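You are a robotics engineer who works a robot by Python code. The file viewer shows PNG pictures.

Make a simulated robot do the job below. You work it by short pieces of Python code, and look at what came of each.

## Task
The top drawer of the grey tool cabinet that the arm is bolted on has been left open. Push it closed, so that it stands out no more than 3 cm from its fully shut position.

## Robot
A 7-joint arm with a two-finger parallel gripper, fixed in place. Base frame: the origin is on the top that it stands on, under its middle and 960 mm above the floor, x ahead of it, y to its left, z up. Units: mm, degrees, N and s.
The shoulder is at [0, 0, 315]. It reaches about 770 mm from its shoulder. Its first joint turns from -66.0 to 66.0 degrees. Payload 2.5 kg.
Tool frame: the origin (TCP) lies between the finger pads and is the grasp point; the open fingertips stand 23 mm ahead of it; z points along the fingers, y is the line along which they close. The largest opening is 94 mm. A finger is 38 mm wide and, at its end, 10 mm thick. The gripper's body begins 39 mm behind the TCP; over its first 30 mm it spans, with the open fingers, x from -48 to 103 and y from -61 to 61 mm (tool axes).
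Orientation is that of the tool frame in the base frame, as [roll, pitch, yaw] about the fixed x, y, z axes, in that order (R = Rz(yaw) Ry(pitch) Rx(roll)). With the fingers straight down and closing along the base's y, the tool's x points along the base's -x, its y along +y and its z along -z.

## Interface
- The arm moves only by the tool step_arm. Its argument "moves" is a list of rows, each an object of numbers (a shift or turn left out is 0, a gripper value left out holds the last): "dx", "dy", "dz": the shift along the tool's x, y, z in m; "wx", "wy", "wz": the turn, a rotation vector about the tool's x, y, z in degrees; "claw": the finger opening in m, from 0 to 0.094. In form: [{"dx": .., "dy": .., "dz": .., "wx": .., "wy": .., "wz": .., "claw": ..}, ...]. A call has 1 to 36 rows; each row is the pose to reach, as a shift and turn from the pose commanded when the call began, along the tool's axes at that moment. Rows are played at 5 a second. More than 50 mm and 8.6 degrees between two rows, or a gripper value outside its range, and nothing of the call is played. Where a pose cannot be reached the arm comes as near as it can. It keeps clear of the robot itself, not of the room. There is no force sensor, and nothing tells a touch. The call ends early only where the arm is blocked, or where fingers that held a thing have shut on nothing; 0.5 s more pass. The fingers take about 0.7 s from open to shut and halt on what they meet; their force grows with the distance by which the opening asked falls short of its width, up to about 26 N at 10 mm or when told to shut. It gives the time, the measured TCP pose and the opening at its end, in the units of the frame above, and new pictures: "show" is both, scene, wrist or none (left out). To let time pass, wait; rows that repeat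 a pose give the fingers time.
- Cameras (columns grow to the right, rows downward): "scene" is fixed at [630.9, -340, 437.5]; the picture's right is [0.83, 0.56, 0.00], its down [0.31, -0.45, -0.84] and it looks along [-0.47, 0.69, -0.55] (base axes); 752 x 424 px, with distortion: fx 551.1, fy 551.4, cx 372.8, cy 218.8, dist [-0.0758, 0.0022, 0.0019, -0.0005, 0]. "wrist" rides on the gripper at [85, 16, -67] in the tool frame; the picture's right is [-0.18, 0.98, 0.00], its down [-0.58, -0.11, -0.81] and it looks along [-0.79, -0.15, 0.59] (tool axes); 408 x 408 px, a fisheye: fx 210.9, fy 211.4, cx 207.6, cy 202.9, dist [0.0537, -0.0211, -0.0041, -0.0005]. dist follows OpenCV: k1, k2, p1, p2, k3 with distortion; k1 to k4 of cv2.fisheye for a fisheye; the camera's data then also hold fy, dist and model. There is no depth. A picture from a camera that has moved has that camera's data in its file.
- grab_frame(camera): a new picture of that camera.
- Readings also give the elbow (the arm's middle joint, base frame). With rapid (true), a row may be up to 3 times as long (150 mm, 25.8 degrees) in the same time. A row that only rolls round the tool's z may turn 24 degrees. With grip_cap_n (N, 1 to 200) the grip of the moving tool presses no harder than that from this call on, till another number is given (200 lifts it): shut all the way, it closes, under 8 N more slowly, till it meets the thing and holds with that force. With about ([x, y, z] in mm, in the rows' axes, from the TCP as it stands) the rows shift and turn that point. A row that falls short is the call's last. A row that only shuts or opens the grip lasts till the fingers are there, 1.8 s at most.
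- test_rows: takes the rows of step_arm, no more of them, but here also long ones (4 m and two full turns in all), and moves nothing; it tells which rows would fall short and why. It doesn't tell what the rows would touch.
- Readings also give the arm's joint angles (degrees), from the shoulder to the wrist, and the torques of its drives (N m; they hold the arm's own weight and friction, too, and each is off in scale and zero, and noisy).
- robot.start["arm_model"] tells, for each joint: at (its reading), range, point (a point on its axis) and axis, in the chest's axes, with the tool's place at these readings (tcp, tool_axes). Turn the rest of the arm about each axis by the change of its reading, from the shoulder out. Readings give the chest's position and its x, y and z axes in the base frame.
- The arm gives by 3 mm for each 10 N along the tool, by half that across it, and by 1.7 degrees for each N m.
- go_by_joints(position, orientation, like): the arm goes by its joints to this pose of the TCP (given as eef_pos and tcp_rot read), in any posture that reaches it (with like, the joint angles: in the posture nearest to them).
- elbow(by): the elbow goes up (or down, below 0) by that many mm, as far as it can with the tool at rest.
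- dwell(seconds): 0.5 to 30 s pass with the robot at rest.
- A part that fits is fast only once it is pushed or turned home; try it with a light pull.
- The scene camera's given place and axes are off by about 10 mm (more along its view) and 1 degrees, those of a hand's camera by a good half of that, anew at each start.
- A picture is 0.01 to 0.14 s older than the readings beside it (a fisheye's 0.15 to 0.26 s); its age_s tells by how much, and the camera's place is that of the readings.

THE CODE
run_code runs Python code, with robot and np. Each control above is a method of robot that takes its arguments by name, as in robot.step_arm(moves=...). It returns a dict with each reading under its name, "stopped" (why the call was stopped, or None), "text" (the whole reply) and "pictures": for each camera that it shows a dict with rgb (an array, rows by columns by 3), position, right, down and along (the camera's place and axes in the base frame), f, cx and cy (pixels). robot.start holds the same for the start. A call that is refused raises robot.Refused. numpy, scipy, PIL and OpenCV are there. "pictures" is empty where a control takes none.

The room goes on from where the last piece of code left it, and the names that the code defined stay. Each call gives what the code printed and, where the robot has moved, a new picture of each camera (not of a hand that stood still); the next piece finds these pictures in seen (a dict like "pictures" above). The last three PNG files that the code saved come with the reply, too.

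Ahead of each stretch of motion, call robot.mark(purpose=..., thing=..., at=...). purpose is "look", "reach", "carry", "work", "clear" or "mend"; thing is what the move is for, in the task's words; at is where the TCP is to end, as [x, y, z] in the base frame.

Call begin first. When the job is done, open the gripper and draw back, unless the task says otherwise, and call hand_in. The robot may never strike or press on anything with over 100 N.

Request:
begin()

```text
The code runs in /workdir/runs/start0.
clock: 0.0
eef_pos: [351.0, 251.0, 146.3]
tcp_rot: [180.0, 0.0, -180.0]
gripper_width: 94.1
joint angles: [-35.4, 40.4, 0.4, 98.8, -0.4, 40.9, 36.0]
joint torques: [0.34, -14.53, 0.85, -5.24, -0.01, 0.17, 0.08]
elbow: [175.1, 124.9, 527.6]
chest position: [-1.0, -1.7, 315.5]
chest axes: [[1.0, -0.0004, 0.0], [0.0004, 1.0, 0.0], [0.0, 0.0, 1.0]]
at 0 s; pictures: scene, wrist
```

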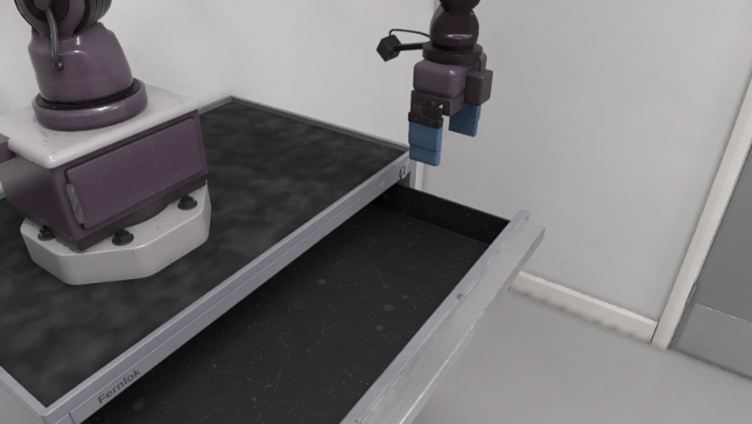

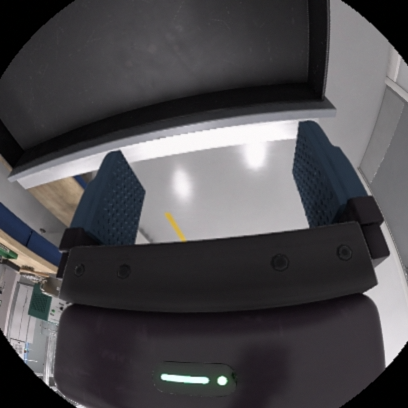

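```python
from PIL import Image
import cv2
s=robot.start
print({k:v for k,v in s.items() if k not in('pictures',)})
for k,p in s['pictures'].items():
    print(k,{a:b for a,b in p.items() if a!='rgb'})
    im=Image.fromarray(p['rgb']); 
    f=2 if k=='scene' else 3
    im.resize((im.width*f,im.height*f),Image.LANCZOS).save(k+'.png')
```

```text
{'stopped': None, 'text': 'clock: 0.0\neef_pos: [351.0, 251.0, 146.3]\ntcp_rot: [180.0, 0.0, -180.0]\ngripper_width: 94.1\njoint angles: [-35.4, 40.4, 0.4, 98.8, -0.4, 40.9, 36.0]\njoint torques: [0.34, -14.53, 0.85, -5.24, -0.01, 0.17, 0.08]\nelbow: [175.1, 124.9, 527.6]\nchest position: [-1.0, -1.7, 315.5]\nchest axes: [[1.0, -0.0004, 0.0], [0.0004, 1.0, 0.0], [0.0, 0.0, 1.0]]', 'clock': 0.0, 'eef_pos': [351.0, 251.0, 146.3], 'tcp_rot': [180.0, 0.0, -180.0], 'gripper_width': 94.1, 'joint angles': [-35.4, 40.4, 0.4, 98.8, -0.4, 40.9, 36.0], 'joint torques': [0.34, -14.53, 0.85, -5.24, -0.01, 0.17, 0.08], 'elbow': [175.1, 124.9, 527.6], 'chest position': [-1.0, -1.7, 315.5], 'chest axes': [[1.0, -0.0004, 0.0], [0.0004, 1.0, 0.0], [0.0, 0.0, 1.0]], 'arm_model': {'at': [-35.4, 40.39, 0.4, 98.75, -0.4, 40.85, 36.02], 'range': [[-64.0, 64.0], [-84.0, 118.0], [-147.0, 147.0], [2.0, 147.0], [-164.0, 164.0], [-115.0, 115.0], [-172.0, 172.0]], 'point': [[0.0, 0.0, -115.0], [0.0, 0.0, 0.0], [47.5, 33.8, 68.6], [175.3, 124.8, 210.8], [243.0, 173.7, 156.1], [351.0, 252.2, 1.8], [351.0, 252.2, -62.2]], 'axis': [[0.0, 0.0, -1.0], [-0.5792, 0.8152, 0.0], [0.5282, 0.3753, 0.7617], [-0.5835, 0.8121, 0.0045], [0.5293, 0.3845, -0.7563], [-0.5878, 0.809, 0.0], [0.0001, 0.0, -1.0]], 'slides': [False, False, False, False, False, False, False], 'tcp': [351.0, 252.2, -169.2], 'tool_axes': [[-1.0, 0.0005, -0.0001], [0.0005, 1.0, 0.0], [0.0001, 0.0, -1.0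]]}}
scene {'position': array([ 630.9, -340. ,  437.5]), 'right': array([0.8274, 0.5616, 0.    ]), 'down': array([ 0.3063, -0.4512, -0.8382]), 'along': array([-0.4708,  0.6935, -0.5453]), 'f': 551.1, 'cx': 372.8, 'cy': 218.8, 'fy': 551.4, 'dist': array([-0.0758,  0.0022,  0.0019, -0.0005,  0.    ]), 'model': 'radial', 'age_s': 0.027}
wrist {'position': array([265.3, 267.8, 212.2]), 'right': array([0.1849, 0.9827, 0.0013]), 'down': array([ 0.5821, -0.1105,  0.8055]), 'along': array([ 0.7918, -0.1481, -0.5926]), 'f': 210.9, 'cx': 207.6, 'cy': 202.9, 'fy': 211.4, 'dist': array([ 0.0537, -0.0211, -0.0041, -0.0005]), 'model': 'fisheye', 'age_s': 0.241}
at 0 s; pictures: scene.png, wrist.png
```

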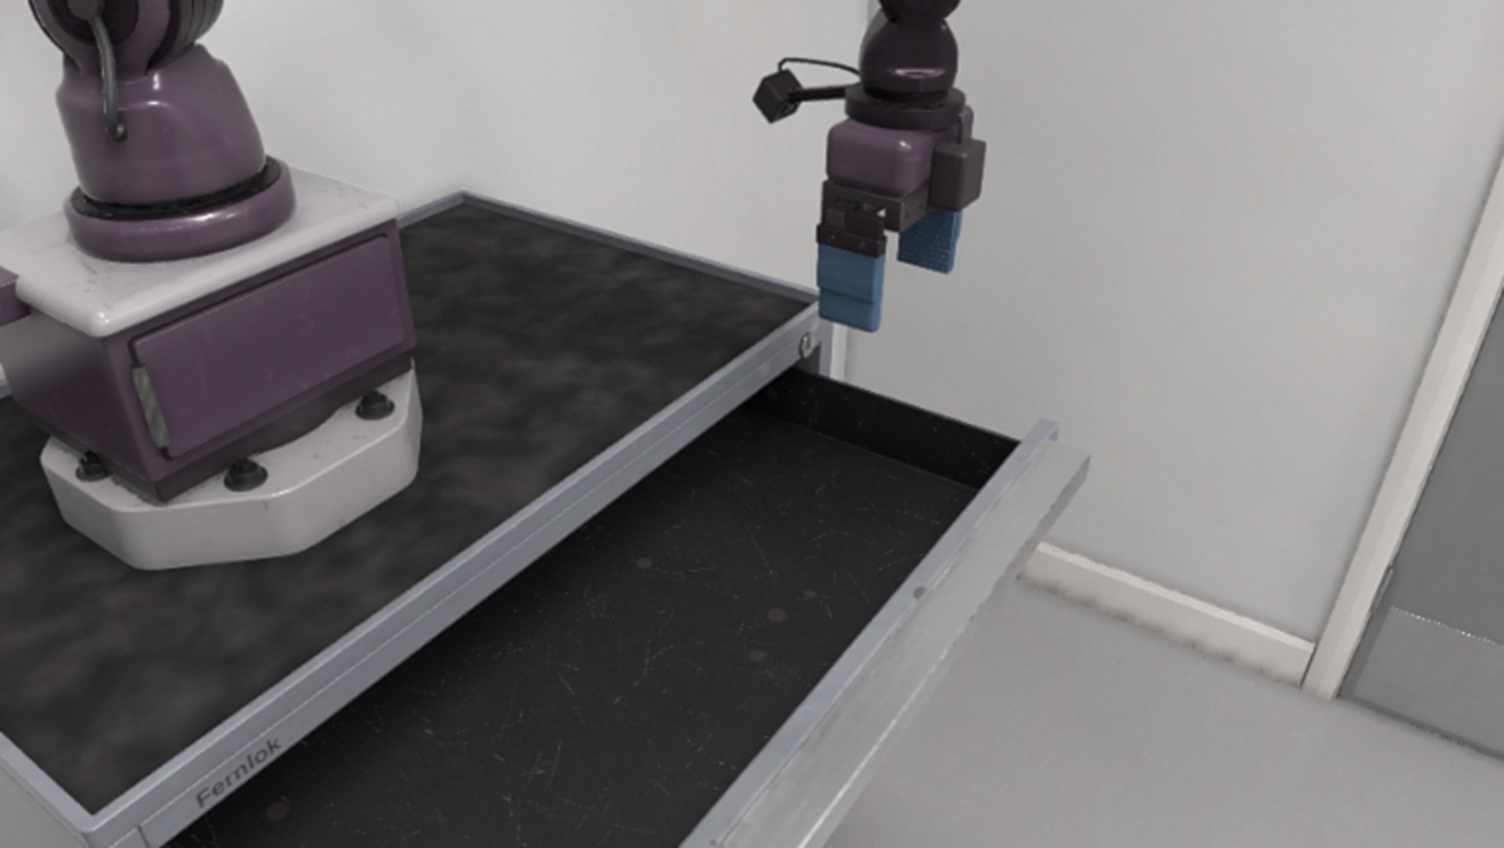

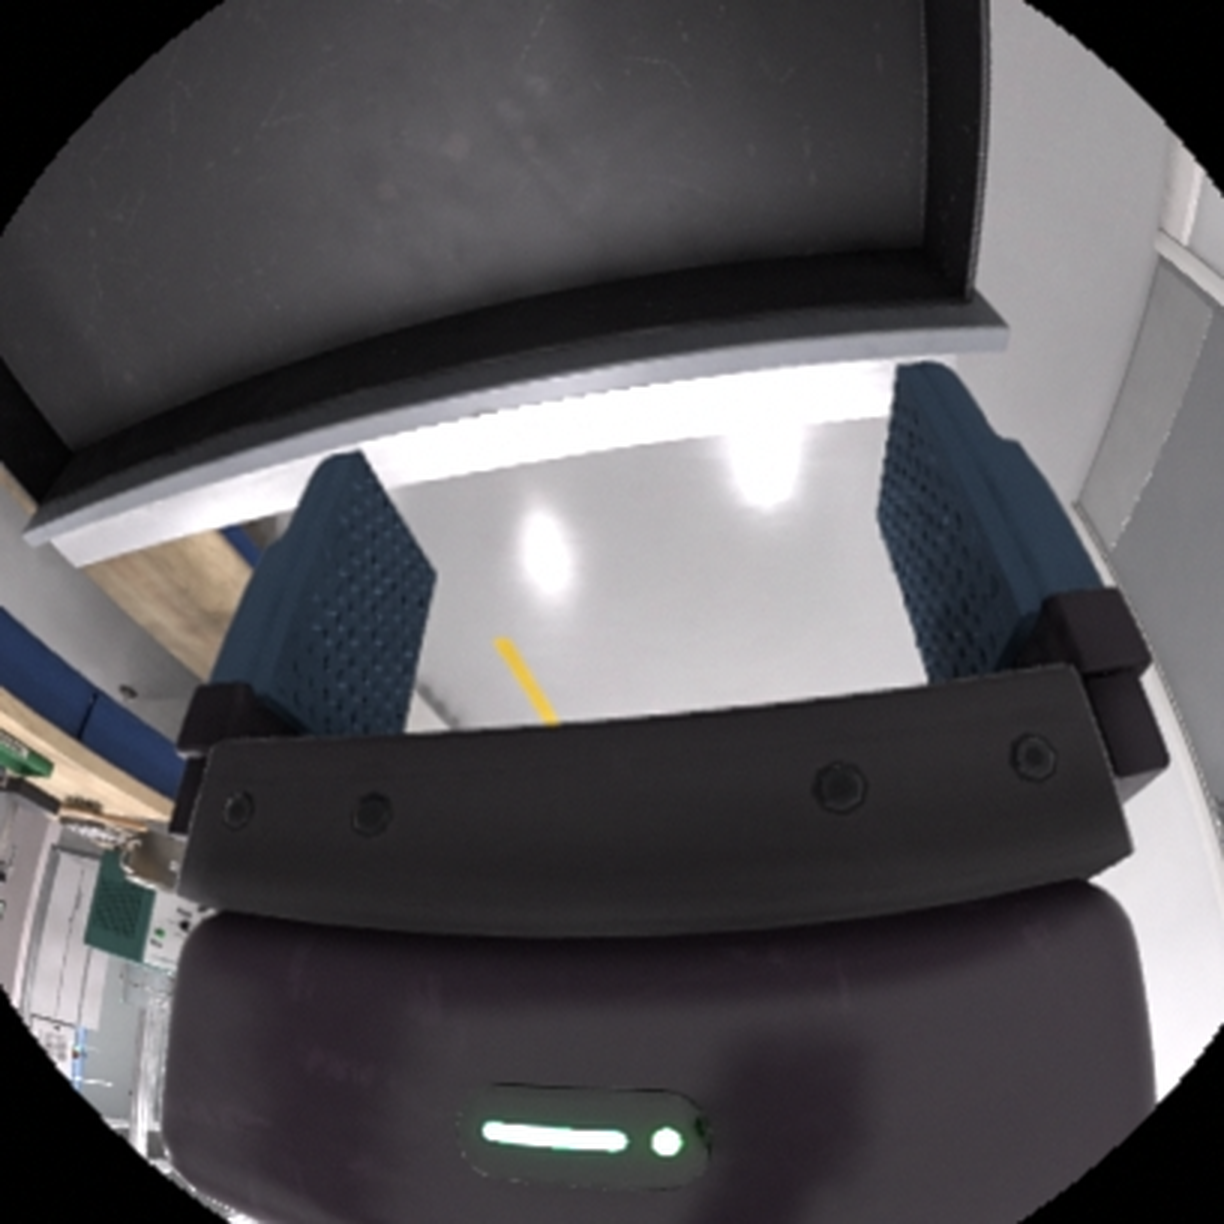

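```python
def ray(p,u,v):
    K=np.array([[p['f'],0,p['cx']],[0,p['fy'],p['cy']],[0,0,1]])
    pt=np.array([[[u,v]]],float)
    if p['model']=='fisheye': n=cv2.fisheye.undistortPoints(pt,K,np.array(p['dist']))[0,0]
    else: n=cv2.undistortPoints(pt,K,np.array(p['dist']))[0,0]
    d=n[0]*p['right']+n[1]*p['down']+p['along']
    return np.array(p['position']),d/np.linalg.norm(d)
def proj(p,X):
    K=np.array([[p['f'],0,p['cx']],[0,p['fy'],p['cy']],[0,0,1]])
    d=np.array(X,float)-p['position']; c=np.array([[[d@p['right'],d@p['down'],d@p['along']]]])
    if p['model']=='fisheye': return cv2.fisheye.projectPoints(c,np.zeros(3),np.zeros(3),K,np.array(p['dist']))[0].ravel()
    return cv2.projectPoints(c,np.zeros(3),np.zeros(3),K,np.array(p['dist']))[0].ravel()
def onp(p,u,v,val,ax=2):
    o,d=ray(p,u,v); return o+d*(val-o[ax])/d[ax]
def tri(*rs):
    A=np.zeros((3,3));b=np.zeros(3)
    for o,d in rs:
        M=np.eye(3)-np.outer(d,d);A+=M;b+=M@o
    X=np.linalg.solve(A,b)
    return X.round(1),[round(float(np.linalg.norm(np.cross(X-o,d))),1) for o,d in rs]
S=s['pictures']['scene'];W=s['pictures']['wrist']
def crop(p,box,f,name):
    im=Image.fromarray(p['rgb']).crop(box); im=im.resize((im.width*f,im.height*f),Image.BICUBIC); im.save(name)
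crop(S,(480,190,570,280),10,'a.png')
crop(W,(280,80,350,150),12,'b.png')
crop(S,(360,110,460,210),9,'c.png')
print('tcp',proj(S,[351,251,146.3])*2,'cam',proj(S,W['position'])*2)
for y in (251-57,251-47,251+47):
  for x in (351-19,351+19): print(x,y,proj(S,[x,y,123.3])*2,proj(W,[x,y,123.3])*3)
for n,(u,v) in dict(near=(90,832),far=(820,298),back=(464,193)).items():
    print(n,[onp(S,u/2,v/2,z).round() for z in (0,10)])
print('front top outer corner',tri(ray(S,1058/2,424/2),ray(W,1008/3,326/3)))
print('front top outer corner',tri(ray(S,1058/2,424/2),ray(W,1006/3,349/3)))
print('front top inner corner',tri(ray(S,1043/2,419/2),ray(W,1008/3,326/3)))
```

```text
tcp [902.78827372 267.86249294] cam [804.88808542 136.11511676]
332 194 [830.38310051 326.09954624] [320.27944729 484.86267643]
370 194 [884.64975678 342.44801835] [400.76995538 598.2230164 ]
332 204 [838.47424769 320.044508  ] [361.98782441 475.42901589]
370 204 [892.3739775  336.06824284] [437.84379959 593.28409131]
332 298 [907.03806605 268.77129642] [865.75920429 398.73392034]
370 298 [957.60619941 282.19111112] [849.55784888 543.65273734]
near [array([ 187., -248.,    0.]), array([ 197., -250.,   10.])]
far [array([179., 446.,   0.]), array([189., 428.,  10.])]
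back [array([-291.,  455.,    0.]), array([-269.,  437.,   10.])]
front top outer corner (array([417.7, 424.6, -39.7]), [1.4, 1.4])
front top outer corner (array([422.1, 417.6, -31.6]), [2.3, 2.3])
front top inner corner (array([409.5, 416.1, -30.9]), [1.9, 1.9])
at 0 s; pictures: a.png, b.png, c.png
```

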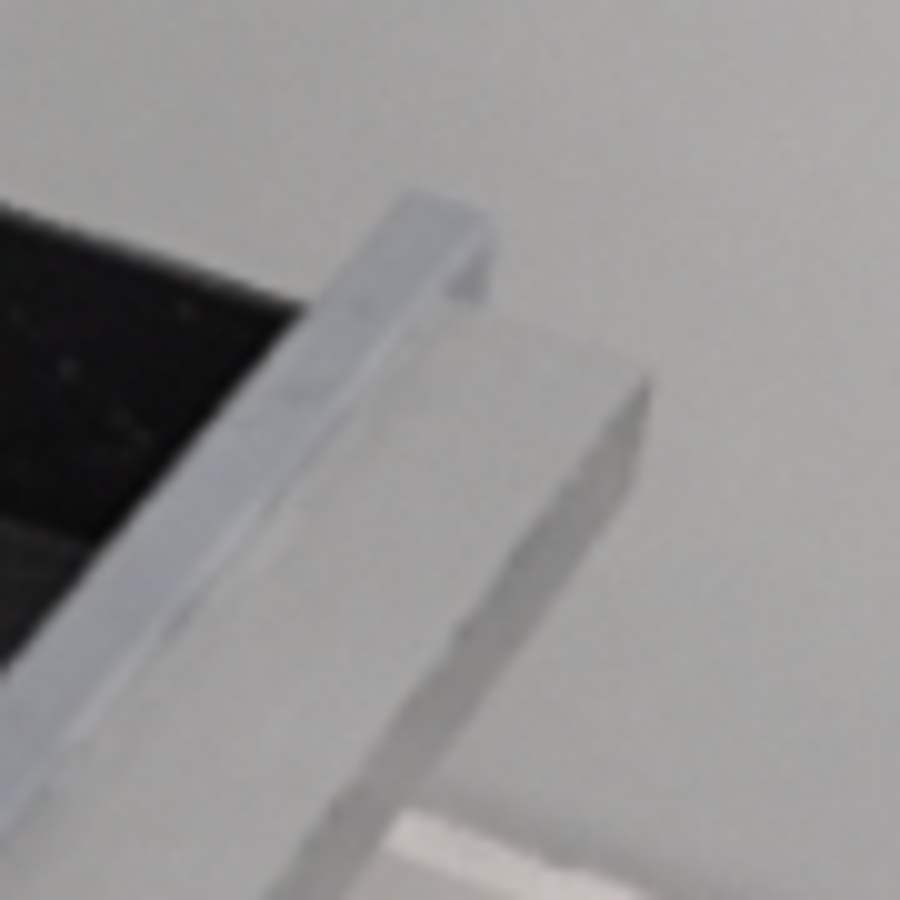

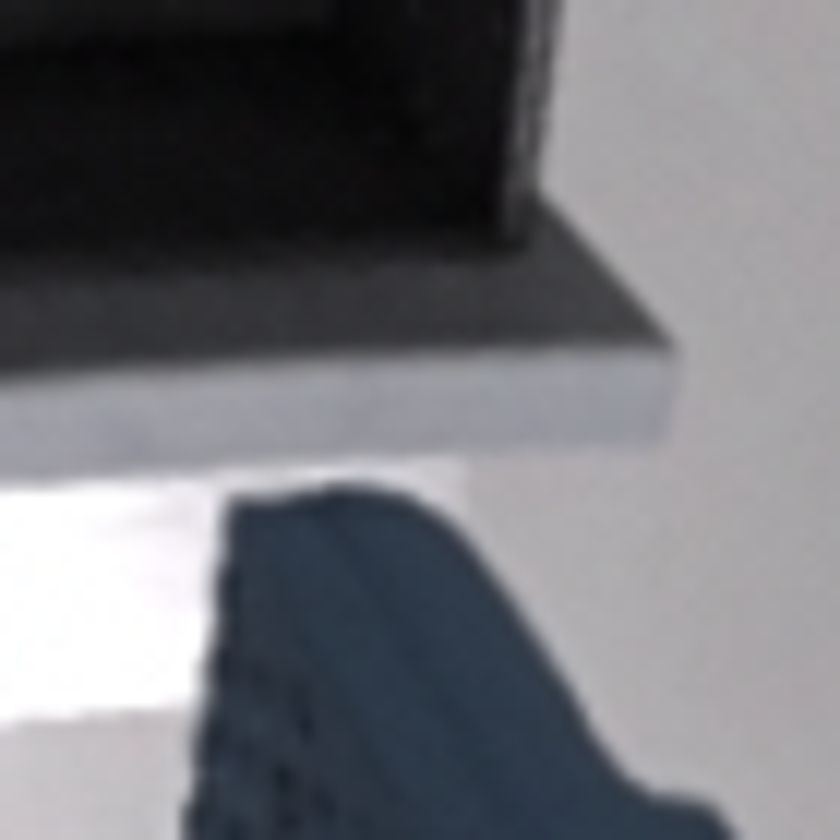

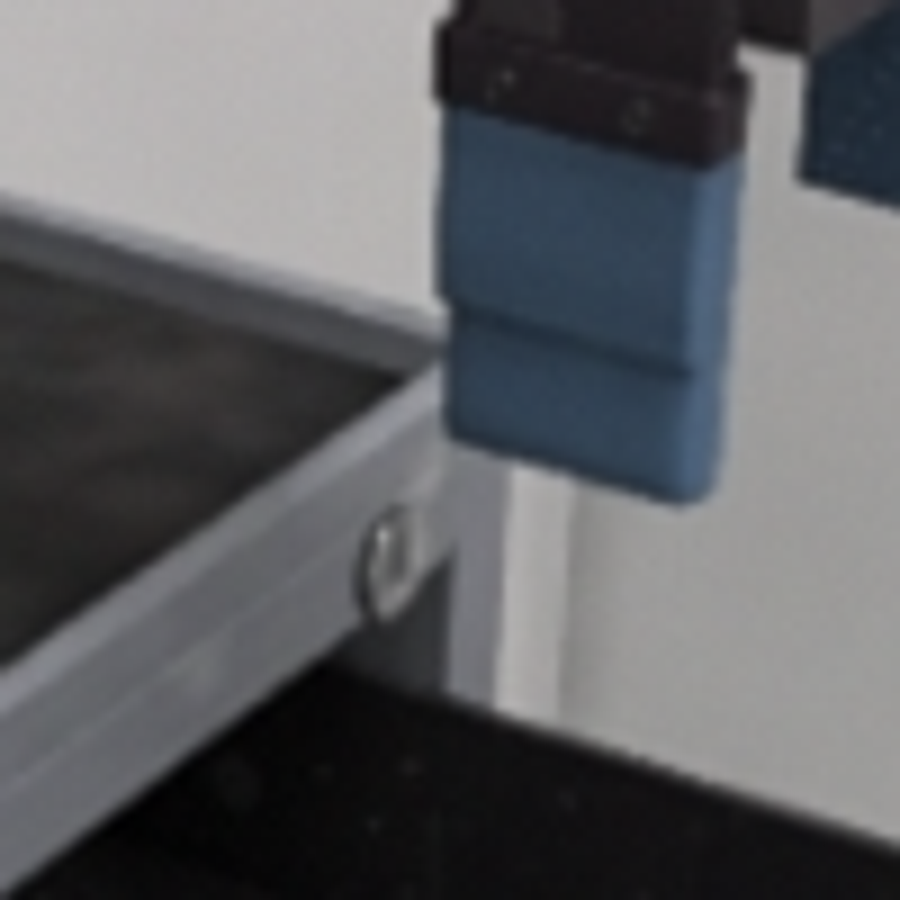

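```python
crop(W,(0,150,60,210),14,'a.png')
crop(S,(0,344,160,424),8,'b.png')
crop(S,(320,344,480,424),8,'c.png')
```

```text
at 0 s; pictures: a.png, b.png, c.png
```

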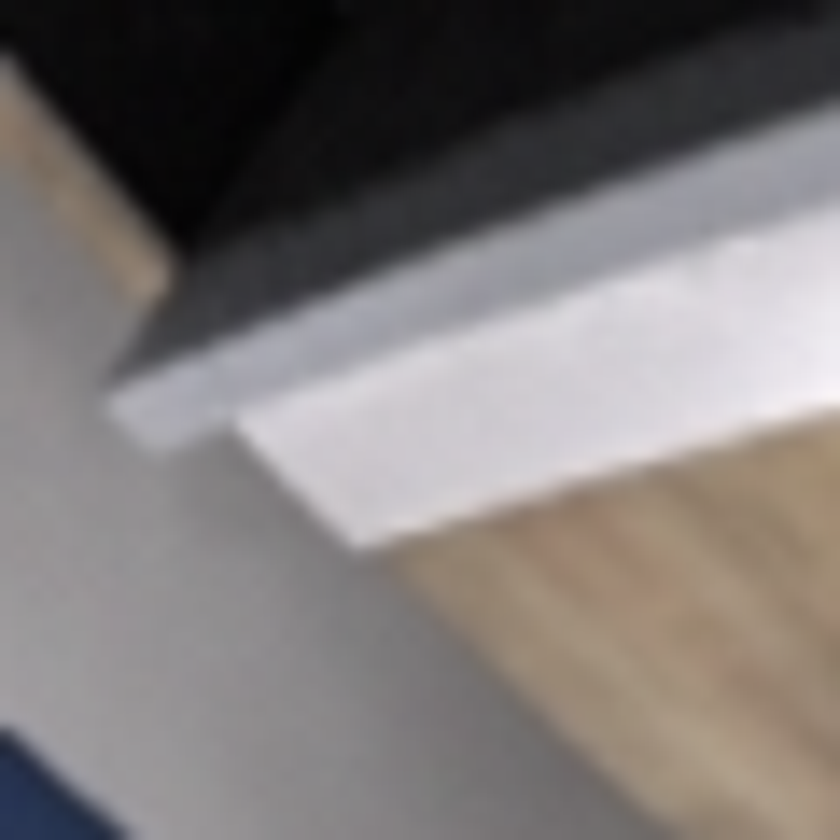

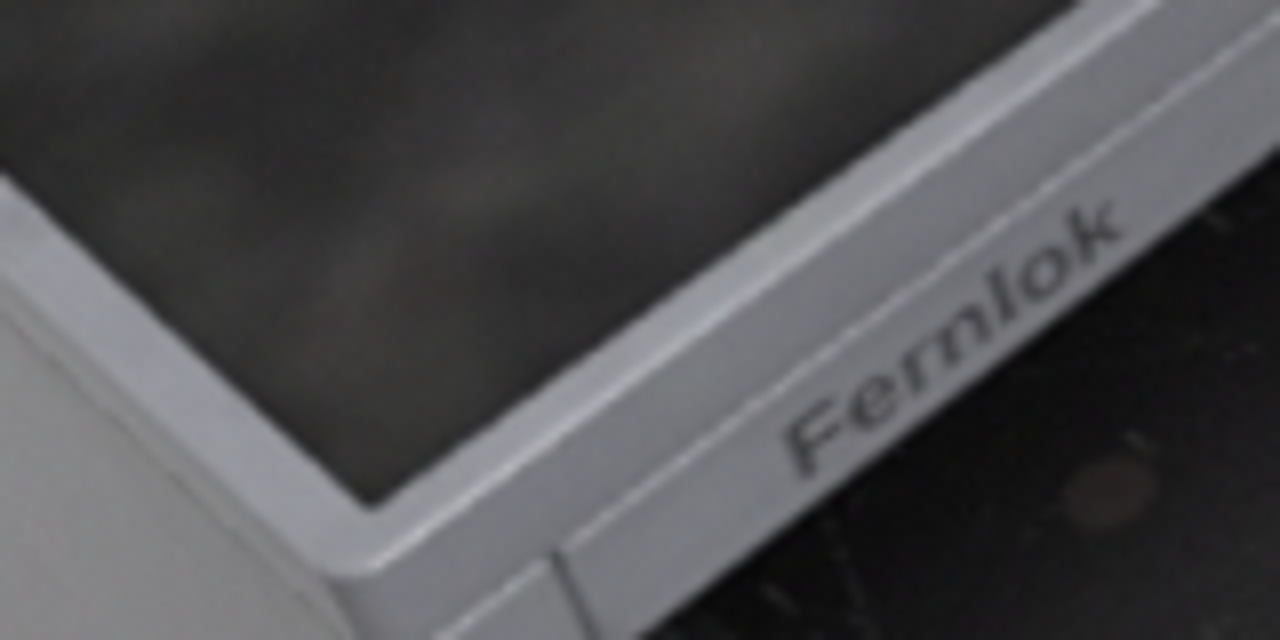

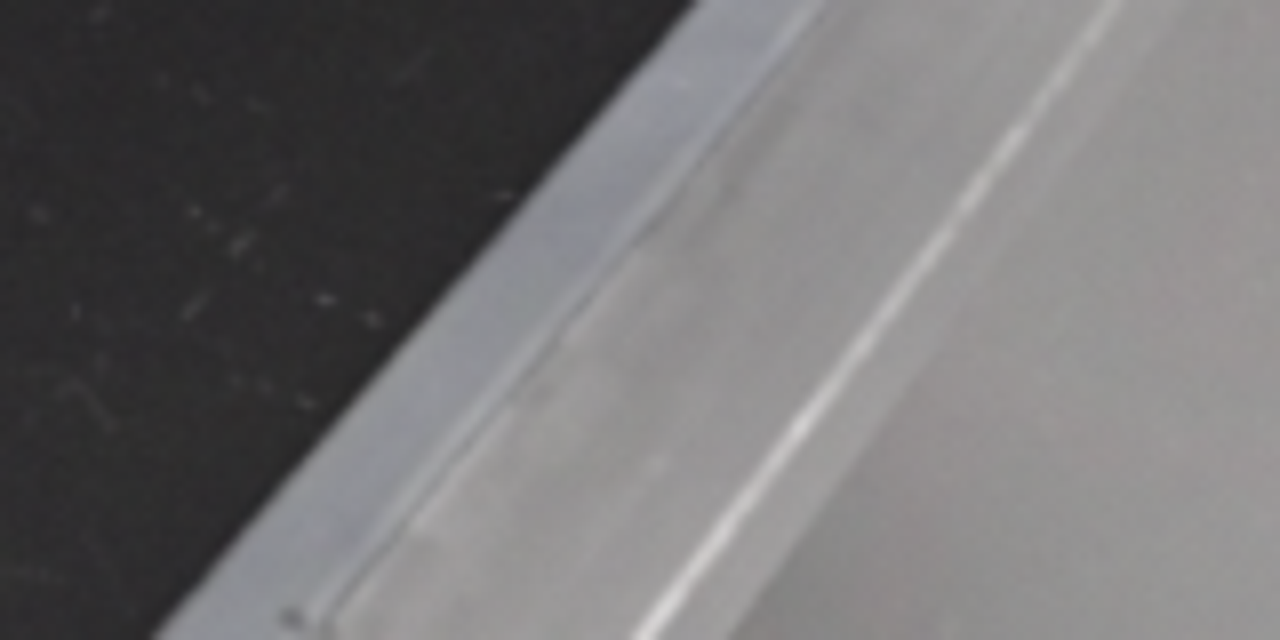

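```python
from scipy.optimize import least_squares
from scipy.spatial.transform import Rotation as Rot
def adj(p,d):
    q=dict(p);R=Rot.from_rotvec(np.radians(d[3:6])).as_matrix()
    q['position']=p['position']+d[:3]
    for k in('right','down','along'): q[k]=R@p[k]
    return q
names=['xi','xo','zt','y1','y0','xh','zh','zhb','dyh','xc','zr','yc0','yc1','xb','zl']
g0=np.array([409,422,-31,417,-230,455,-40,-60,15,195,10,-250,430,-270,-30.])
def res(v):
    Sa=adj(S,v[:6]);Wa=adj(W,v[6:12]);g=dict(zip(names,v[12:]));r=[]
    r+=list(v[:3]/7)+list(v[3:6]/.6)+list(v[6:9]/4)+list(v[9:12]/.4)
    def P(c,X,u,vv,sg=.7): r.extend((proj(c,X)-[u-.5,vv-.5])/sg)
    def L(c,x,z,u,vv,sg=.7):
        X=onp(c,u-.5,vv-.5,z); a=proj(c,[x,X[1],z]);b=proj(c,[x,X[1]+5,z]);t=(b-a)/np.linalg.norm(b-a)
        e=np.array([u-.5,vv-.5])-a
        r.append((t[0]*e[1]-t[1]*e[0])/sg)
    G=type('G',(),g)
    P(Sa,[G.xi,G.y1,G.zt],521,208.8);P(Sa,[G.xo,G.y1,G.zt],529.2,211.8)
    P(Sa,[G.xh,G.y1-G.dyh,G.zh],545.2,227.2);P(Sa,[G.xh,G.y1-G.dyh,G.zhb],543.7,238);P(Sa,[G.xo,G.y1-G.dyh,G.zh],524.3,219.7)
    P(Wa,[G.xi,G.y1,G.zt],336.7,108.9);P(Wa,[G.xo,G.y1,G.zt],335.8,116.7)
    P(Wa,[G.xi,G.y0,G.zt],100/14,150+402/14);P(Wa,[G.xo,G.y0,G.zt],155/14,150+460/14);P(Wa,[G.xh,G.y0+G.dyh,G.zh],357/14,150+552/14)
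    L(Wa,G.xh,G.zh,280,140.2);L(Wa,G.xh,G.zh,400/3,487/3);L(Wa,G.xh,G.zh,60,150+405/14)
    L(Wa,G.xi,G.zt,280,80+382/12);L(Wa,G.xo,G.zt,280,80+482/12);L(Wa,G.xi,G.zt,60,150+100/14);L(Wa,G.xo,G.zt,60,150+200/14)
    L(Sa,G.xi,G.zt,320+155/8,424);L(Sa,G.xi,G.zt,320+698/8,344);L(Sa,G.xo,G.zt,320+812/8,344);L(Sa,G.xh,G.zh,320+640/8,424);L(Sa,G.xh,G.zh,320+1115/8,344)
    L(Sa,G.xc,G.zr,380/8,344+565/8);L(Sa,G.xc,G.zr,1155/8,344);L(Sa,G.xc,G.zr,360+430/9,110+405/9,1.5)
    P(Sa,[G.xc,G.yc0,G.zr],352/8,344+585/8,1.5)
    P(Sa,[G.xb,G.yc1,G.zr],232,95.5,1.5)
    r.append((onp(Sa,360+430/9-.5,110+320/9-.5,G.zr)[1]-G.yc1)/3)
    r.append((onp(Sa,0-.5,344+262/8-.5,G.zr)[1]-G.yc0)/3)
    L(Sa,G.xc,G.zl,635/8,424);L(Sa,G.xc,G.zl,160,344+150/8);L(Sa,G.xc,G.zl,360,110+895/9)
    P(Sa,[G.xc,G.y1+2,G.zl],360+455/9,110+545/9,1.5)
    r.append((G.zl-G.zt-3)/3); r.append((G.zr-10)/4)
    r.append((G.yc0+G.yc1-G.y0-G.y1)/3)
    # fingers
    P(Sa,[332,194,123.3],360+445/9,110+440/9,1.5);P(Sa,[370,194,123.3],360+685/9,110+510/9,1.5);P(Sa,[332,298,123.3],360+800/9,110+182/9,1.5);P(Sa,[370,298,123.3],475,136.3,1.5)
    P(Wa,[370,204,123.3],437/3,577/3,4);P(Wa,[370,298,123.3],878/3,517/3,4);P(Wa,[332,204,123.3],360/3,451/3,4);P(Wa,[332,298,123.3],897/3,364/3,4)
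    return np.array(r)
o=least_squares(res,np.r_[np.zeros(12),g0],loss='soft_l1',diff_step=None)
sd=np.sqrt(np.diag(np.linalg.inv(o.jac.T@o.jac)))
print(o.x[:12].round(2));print({n:(round(a,1),round(b,1)) for n,a,b in zip(names,o.x[12:].tolist(),sd[12:].tolist())});print(res(o.x).round(1))
Sa=adj(S,o.x[:6]);fit=o.x.copy()
for n,(u,v) in dict(plate1=(415,480),plate2=(290,555),plate3=(140,570)).items(): print(n,onp(Sa,u/2,v/2,0).round())
for z in (150,170,190): print(z,onp(Sa,398/2,200/2,z).round(),onp(Sa,100/2,322/2,z).round())
print('cube',[onp(Sa,778/2,97/2,y,1).round() for y in (200,251,267)])
```

```text
[ 2.86  1.73 -4.95  0.12 -0.45 -0.2   7.11 -3.   -0.88 -0.26  0.12 -0.52]
{'xi': (418.1, 1.5), 'xo': (431.5, 1.6), 'zt': (-32.3, 2.3), 'y1': (412.8, 3.1), 'y0': (-227.1, 7.0), 'xh': (467.0, 1.8), 'zh': (-34.9, 2.5), 'zhb': (-55.6, 3.0), 'dyh': (23.5, 2.4), 'xc': (209.9, 2.8), 'zr': (8.6, 2.5), 'yc0': (-248.7, 5.1), 'yc1': (434.0, 5.5), 'xb': (-250.8, 9.3), 'zl': (-28.7, 2.8)}
[ 0.4  0.2 -0.7  0.2 -0.7 -0.3  1.8 -0.7 -0.2 -0.7  0.3 -1.3  0.6  0.4
  0.2 -0.2  0.6 -0.5 -0.7 -0.1 -0.8 -0.1  0.4 -0.3 -0.7  0.3 -0.2 -0.4
 -0.6 -0.9  0.1 -0.1  0.5  0.2 -0.7  0.2 -0.2 -0.8 -0.2  0.4 -0.3 -0.1
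  0.  -0.4  0.1 -0.2  0.2 -0.   0.   0.1 -0.2 -0.1 -0.3 -0.3  0.5 -0.1
 -0.   0.4  0.2 -0.4 -0.2  0.1 -0.2  0.4  0.1 -0.4  0.2 -0.9  0.6  0.6
  0.1 -0.2  0.6  0.4 -0.  -0.2  0.3]
plate1 [112.  41.   0.]
plate2 [108. -59.   0.]
plate3 [  43. -122.    0.]
150 [ 21. 136. 150.] [ 23. -88. 150.]
170 [ 64. 102. 170.] [  66. -106.  170.]
190 [108.  69. 190.] [ 109. -123.  190.]
cube [array([295., 200., 252.]), array([263., 251., 235.]), array([253., 267., 229.])]
at 0 s; pictures: none, as the robot has not moved
```

```python
R0=Rot.from_euler('xyz',[180,0,-180],degrees=True)
cmd=[np.array(s['eef_pos']),R0]
def tilt(th): return Rot.from_euler('y',th,degrees=True)*R0
print(tilt(12).as_matrix().round(2))
def rows(poses):
    out=[]
    for p,R in poses:
        d=cmd[1].inv().apply(np.array(p)-cmd[0])/1000; w=np.degrees((cmd[1].inv()*R).as_rotvec())
        out.append(dict(zip(['dx','dy','dz','wx','wy','wz'],map(float,[*d,*w]))))
    return out
def play(poses):
    r=robot.step_arm(moves=rows(poses)); cmd[0]=np.array(poses[-1][0],float);cmd[1]=poses[-1][1]; print(r['text']); return r
def bez(P,n):
    P=np.array(P,float);t=np.linspace(0,1,400)[:,None]
    C=(1-t)**3*P[0]+3*(1-t)**2*t*P[1]+3*(1-t)*t*t*P[2]+t**3*P[3]
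    L=np.r_[0,np.cumsum(np.linalg.norm(np.diff(C,axis=0),axis=1))];L/=L[-1]
    u=np.arange(1,n+1)/n;u=u*u*(3-2*u)
    return [np.array([np.interp(a,L,C[:,i]) for i in range(3)]) for a in u],u
pts,u=bez([cmd[0],[460,150,135],[518,93,85],[510,93,-30]],14)
app=[(p,tilt(12*min(1,a/0.85))) for p,a in zip(pts,u)]
print(np.round(pts))
print(robot.test_rows(moves=rows(app+[([x,93,-30],tilt(12)) for x in (470,430,390,350,310,268)]))['text'])
```

```text
[[-0.98 -0.   -0.21]
 [-0.    1.    0.  ]
 [ 0.21  0.   -0.98]]
[[354. 248. 146.]
 [364. 239. 145.]
 [379. 225. 142.]
 [398. 208. 138.]
 [419. 187. 132.]
 [442. 166. 121.]
 [464. 144. 107.]
 [484. 125.  86.]
 [498. 110.  61.]
 [507. 100.  33.]
 [510.  95.   8.]
 [511.  93. -12.]
 [510.  93. -25.]
 [510.  93. -30.]]
every row is in reach
at 0 s; pictures: scene, wrist
```

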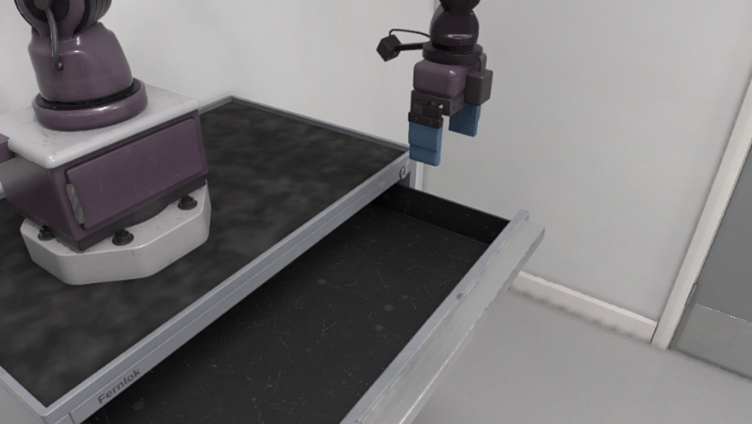

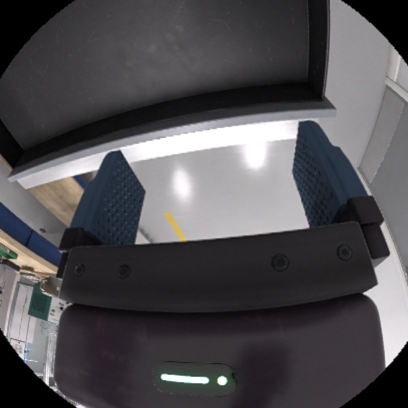

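```python
robot.mark(purpose='reach',thing='top drawer of the grey tool cabinet',at=[510,93,-30])
r=play(app)
```

```text
clock: 3.2
eef_pos: [509.6, 93.1, -31.0]
tcp_rot: [-179.9, -12.1, -179.7]
gripper_width: 94.1
joint angles: [-9.3, 87.7, 1.4, 40.5, 0.5, 63.6, 9.0]
joint torques: [0.45, -19.72, 1.04, -5.31, 0.03, 0.34, 0.08]
elbow: [295.7, 50.4, 300.3]
joints allow a turn about the tool's z of: [170.0, -190.0]
chest position: [-1.0, -1.7, 315.5]
chest axes: [[1.0, 0.0, 0.0], [0.0, 1.0, 0.0], [0.0, 0.0, 1.0]]
at 3 s; pictures: scene, wrist
```

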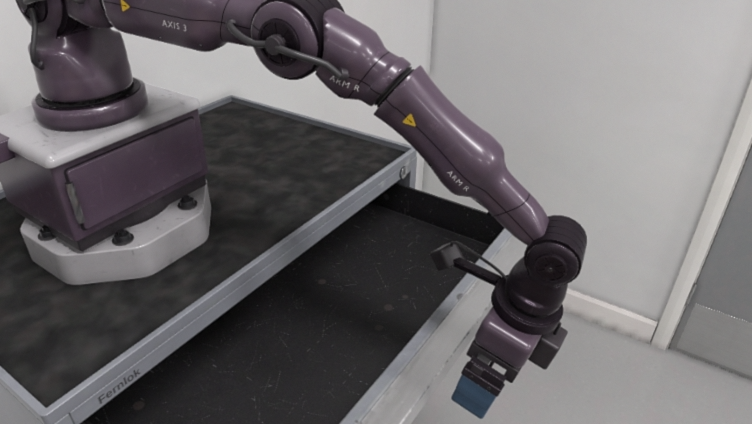

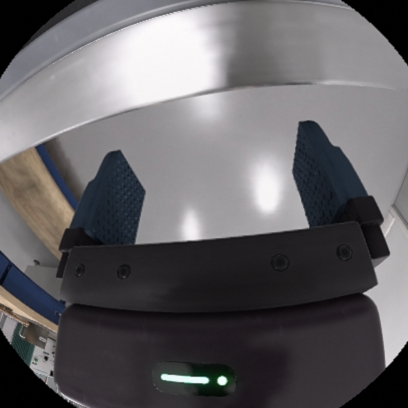

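```python
W2=seen['wrist'];S2=seen['scene']
Rr=Rot.from_euler('xyz',r['tcp_rot'],degrees=True)
def wadj(p,Rr):
    D=Rr*R0.inv(); return adj(p,np.r_[D.apply(fit[6:9]),D.apply(fit[9:12])])
for nm,c in (('raw',W2),('adj',wadj(W2,Rr))):
    print(nm,[onp(c,u,v,-35).round() for u,v in ((40,143),(120,113),(230,86),(330,84),(400,91))], [onp(c,u,v,-32).round() for u,v in ((60,57),(150,17))])
for y in(-57,-47):
  for x in (19,-19):
    X=np.array(r['eef_pos'])+Rr.apply([x,y,23]);print(X.round(),(proj(Sa,X)+.5-[400,324])*9)
crop(S2,(400,324,540,424),9,'a.png')
crop(W2,(0,0,408,408),3,'b.png')
```

```text
raw [array([459.,   8., -35.]), array([458.,  64., -35.]), array([456., 112., -35.]), array([458., 154., -35.]), array([459., 196., -35.])] [array([424.,  47., -32.]), array([424.,  89., -32.])]
adj [array([464.,   7., -35.]), array([464.,  61., -35.]), array([463., 108., -35.]), array([464., 149., -35.]), array([465., 189., -35.])] [array([430.,  45., -32.]), array([430.,  86., -32.])]
[487.  36. -49.] [450.8922388  627.29565679]
[524.  36. -57.] [724.54986947 810.36020467]
[486.  46. -49.] [488.51894745 572.42790497]
[524.  46. -57.] [759.70947682 752.37509657]
at 3 s; pictures: a.png, b.png
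```

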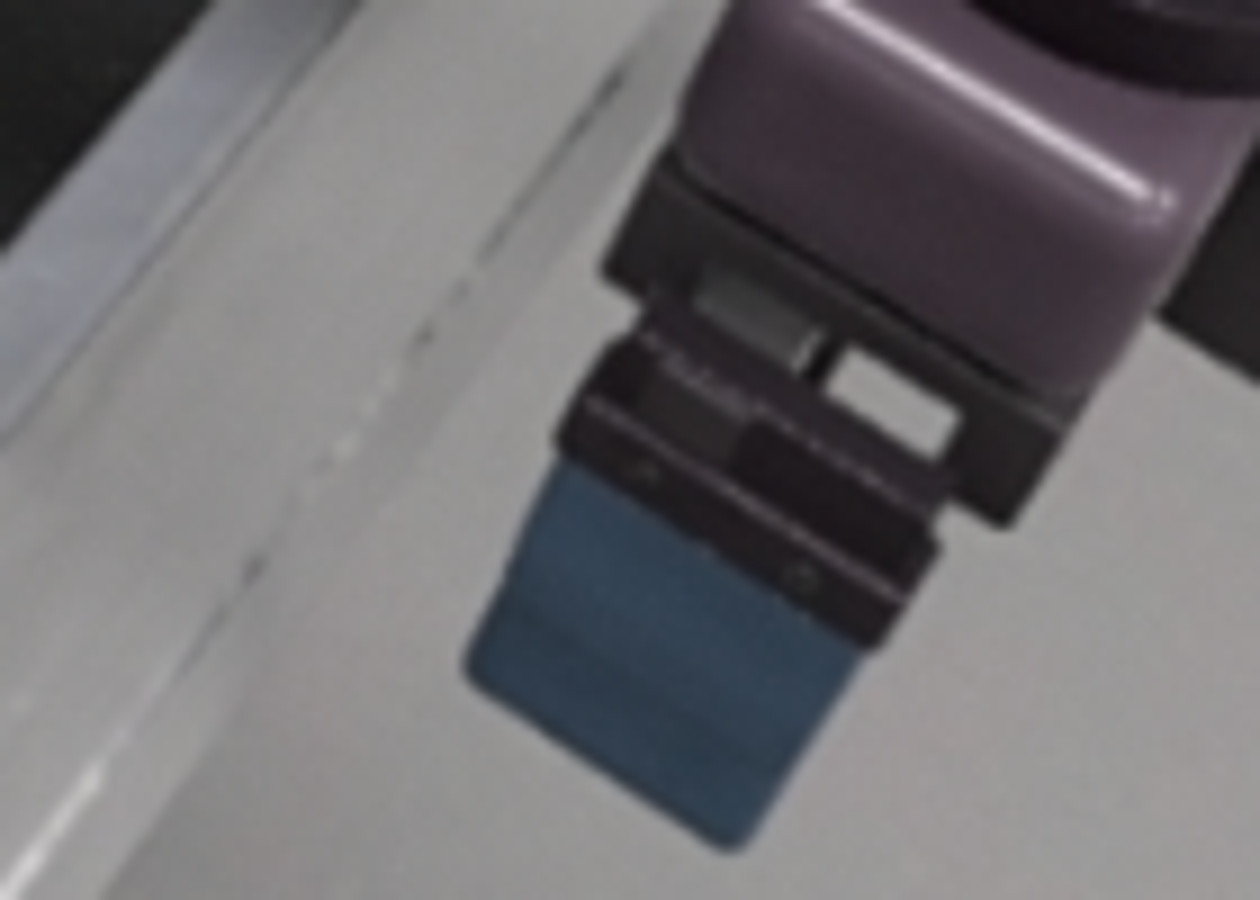

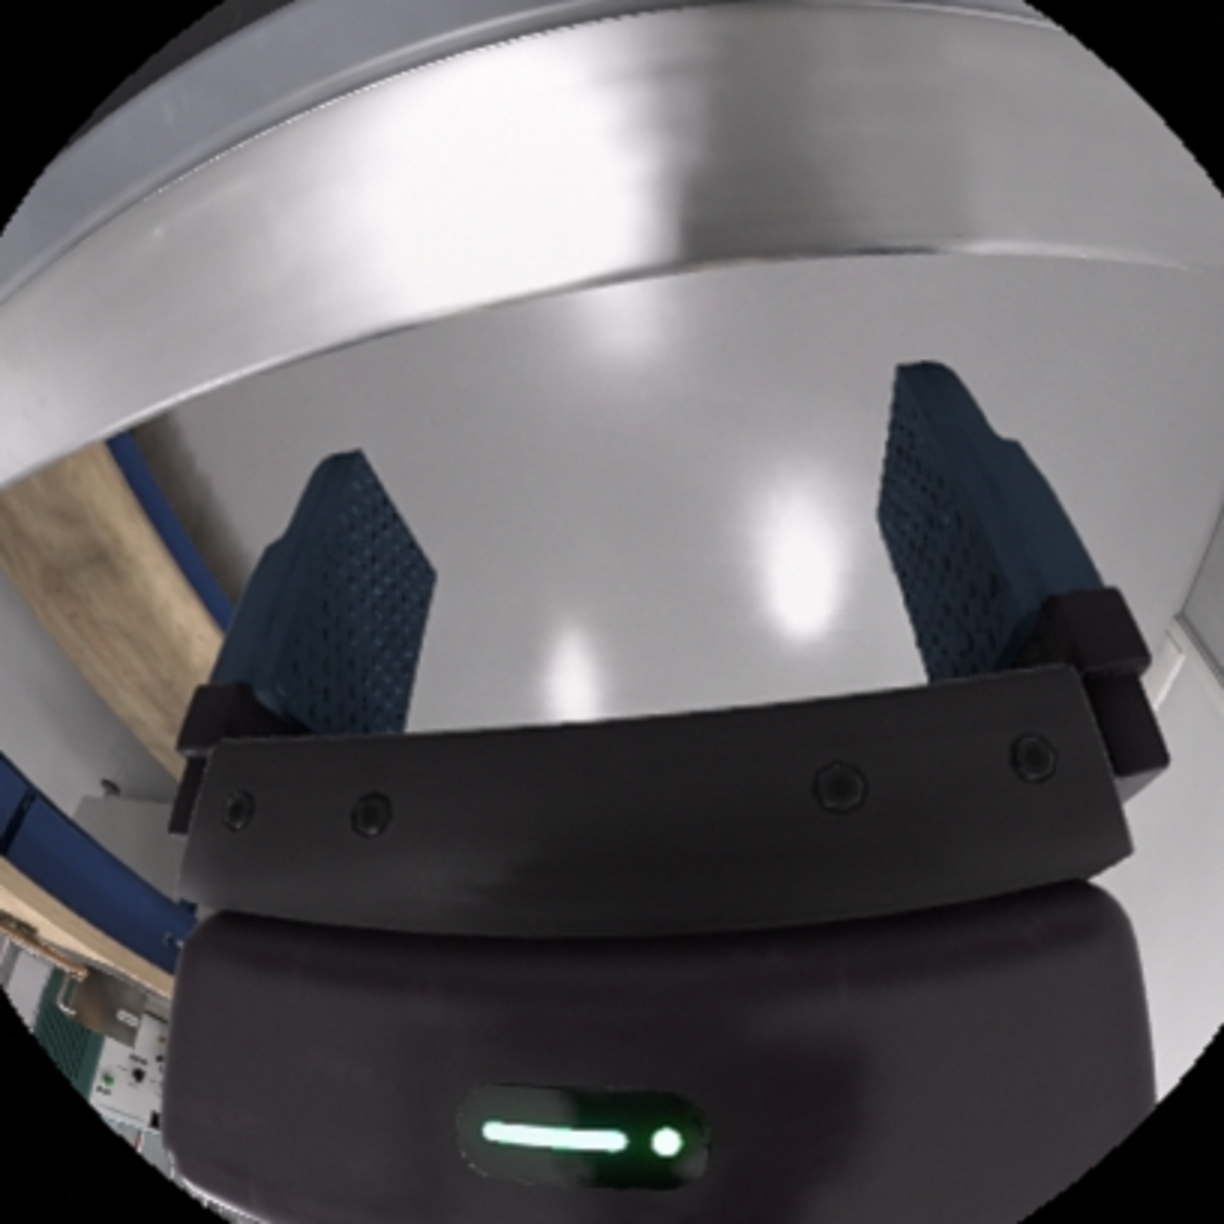

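```python
robot.mark(purpose='work',thing='top drawer of the grey tool cabinet',at=[284,93,-30])
n=20;u=np.arange(1,n+1)/n;u=u*u*(3-2*u)
r=play([([510+(284-510)*a,93,-30],tilt(12)) for a in u])
```

```text
clock: 7.5
eef_pos: [284.2, 94.1, -30.8]
tcp_rot: [-179.9, -12.1, -179.7]
gripper_width: 94.1
joint angles: [-14.0, 61.9, 2.7, 112.8, 2.4, 16.9, 13.0]
joint torques: [0.73, -13.65, 1.28, -1.48, -0.08, 0.43, 0.04]
elbow: [268.3, 68.9, 431.2]
joints allow a turn about the tool's z of: [210.0, -240.0]
chest position: [-1.0, -1.7, 315.5]
chest axes: [[1.0, 0.0, 0.0], [0.0, 1.0, 0.0], [0.0, 0.0, 1.0]]
at 8 s; pictures: scene, wrist
```

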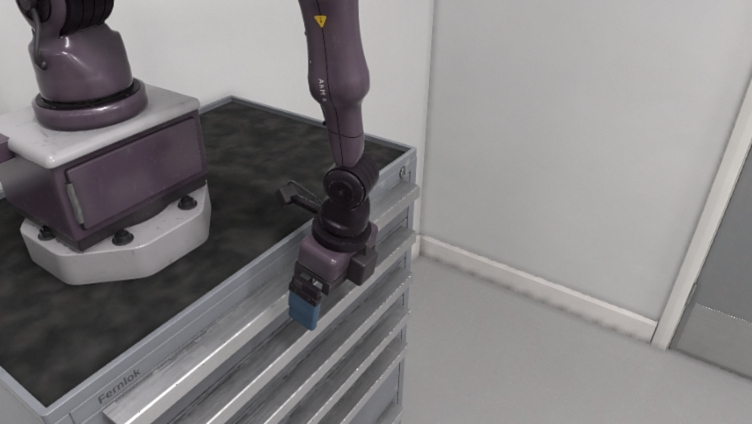

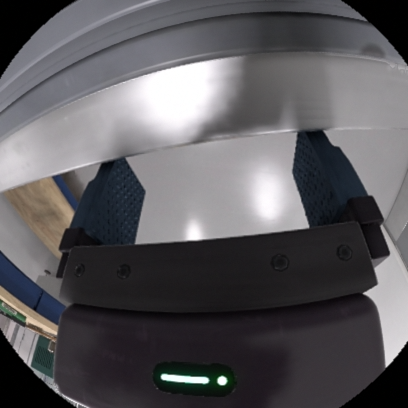

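```python
W3=seen['wrist'];S3=seen['scene']
crop(S3,(30,344,190,424),8,'a.png')
crop(S3,(350,135,450,275),8,'b.png')
crop(W3,(0,0,408,204),4,'c.png')
```

```text
at 8 s; pictures: a.png, b.png, c.png
```

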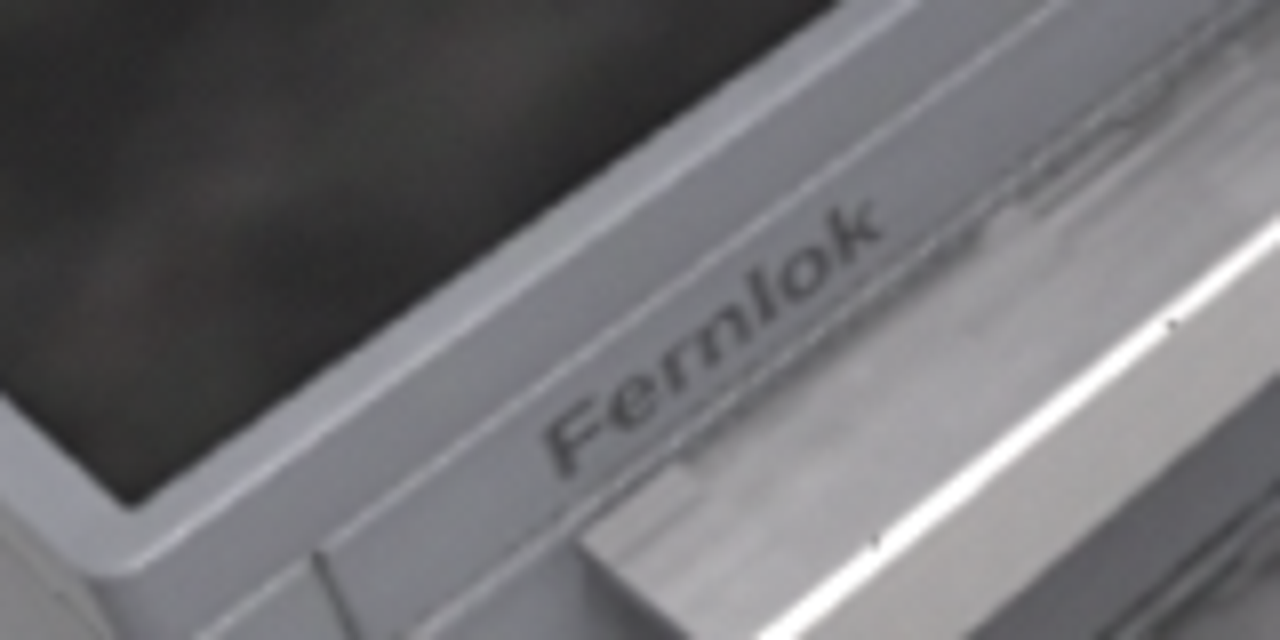

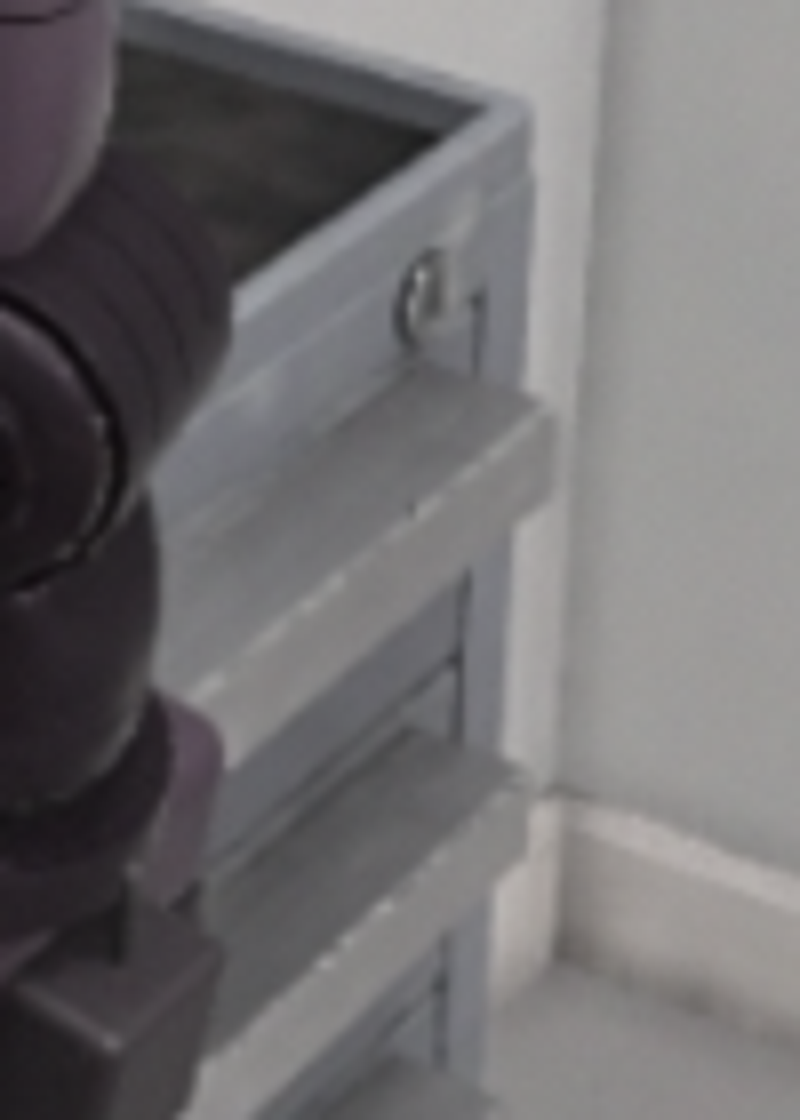

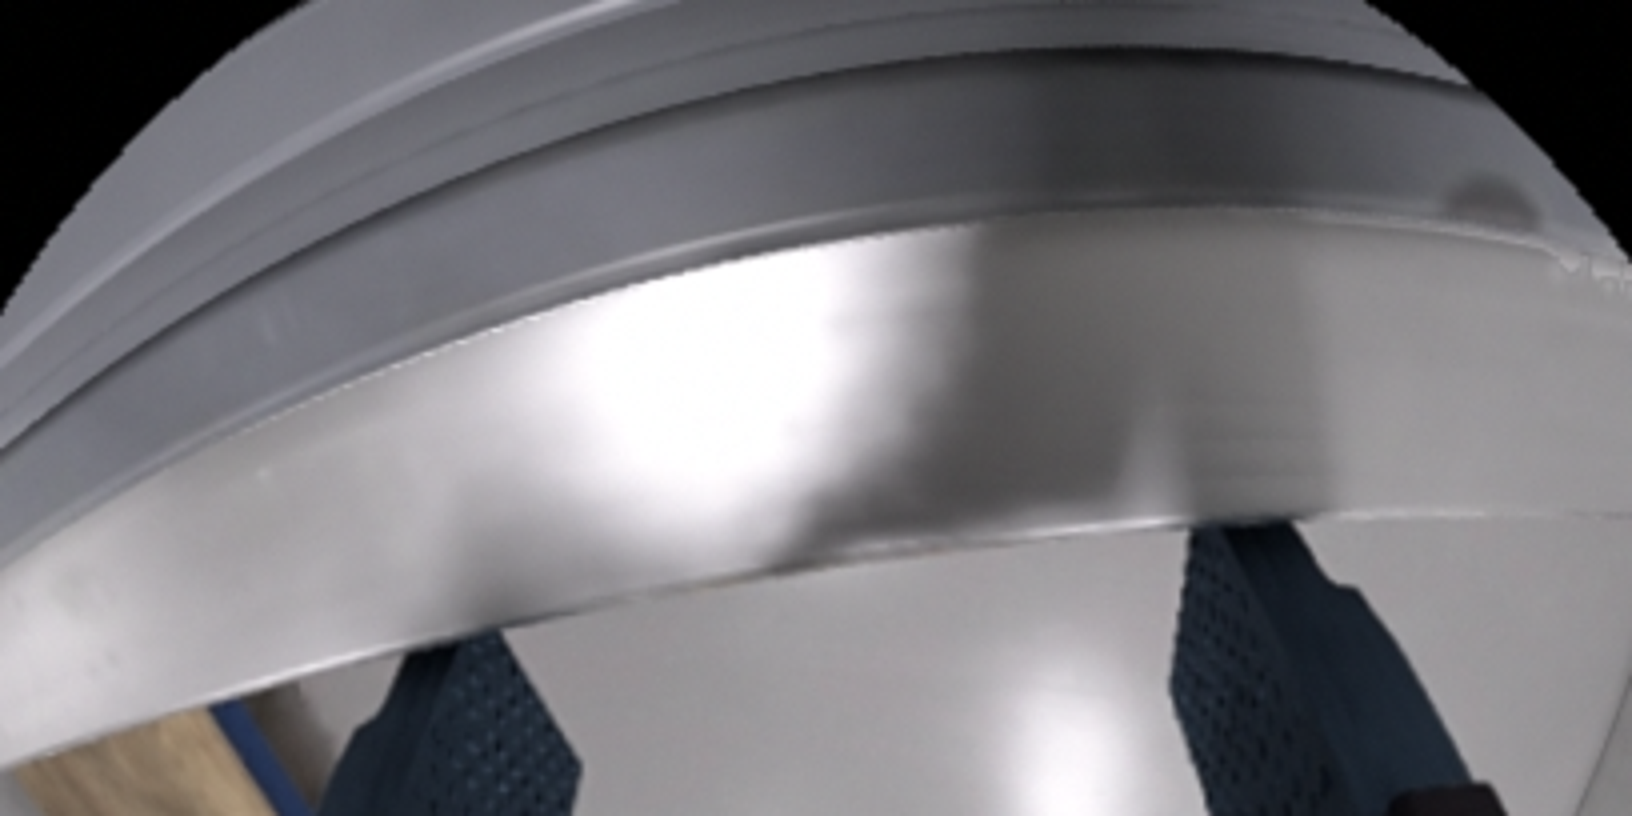

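```python
print(W3.get('age_s'),S3.get('age_s'))
a=robot.grab_frame(camera='scene');b=robot.grab_frame(camera='wrist')
print(a['text'],b['text'])
S4=a['pictures']['scene'];W4=b['pictures']['wrist']
crop(S4,(0,0,752,424),2,'a.png')
crop(S4,(240,235,400,355),8,'b.png')
crop(W4,(0,0,408,204),4,'c.png')
for nm,c in (('adj',wadj(W3,Rr)),):
    print(nm,[onp(c,u/4,v/4,-35).round() for u,v in ((200,703),(800,567),(1400,517))], [onp(c,u/4,v/4,-32).round() for u,v in ((800,225),(800,75))])
print('handle corner',onp(Sa,350+550/8-.5,135+408/8-.5,-35).round(),onp(Sa,350+550/8-.5,135+408/8-.5,389.3,1).round(),'2nd',onp(Sa,350+528/8-.5,135+778/8-.5,389.3,1).round())
print('handle near',onp(Sa,30+770/8-.5,423.5,-35).round())
```

```text
0.245 0.031
taken taken
adj [array([260.,   0., -35.]), array([259.,  93., -35.]), array([260., 162., -35.])] [array([224., 100., -32.]), array([211., 103., -32.])]
handle corner [243. 387. -35.] [242. 389. -37.] 2nd [ 242.  389. -133.]
handle near [ 243. -194.  -35.]
at 8 s; pictures: a.png, b.png, c.png
```

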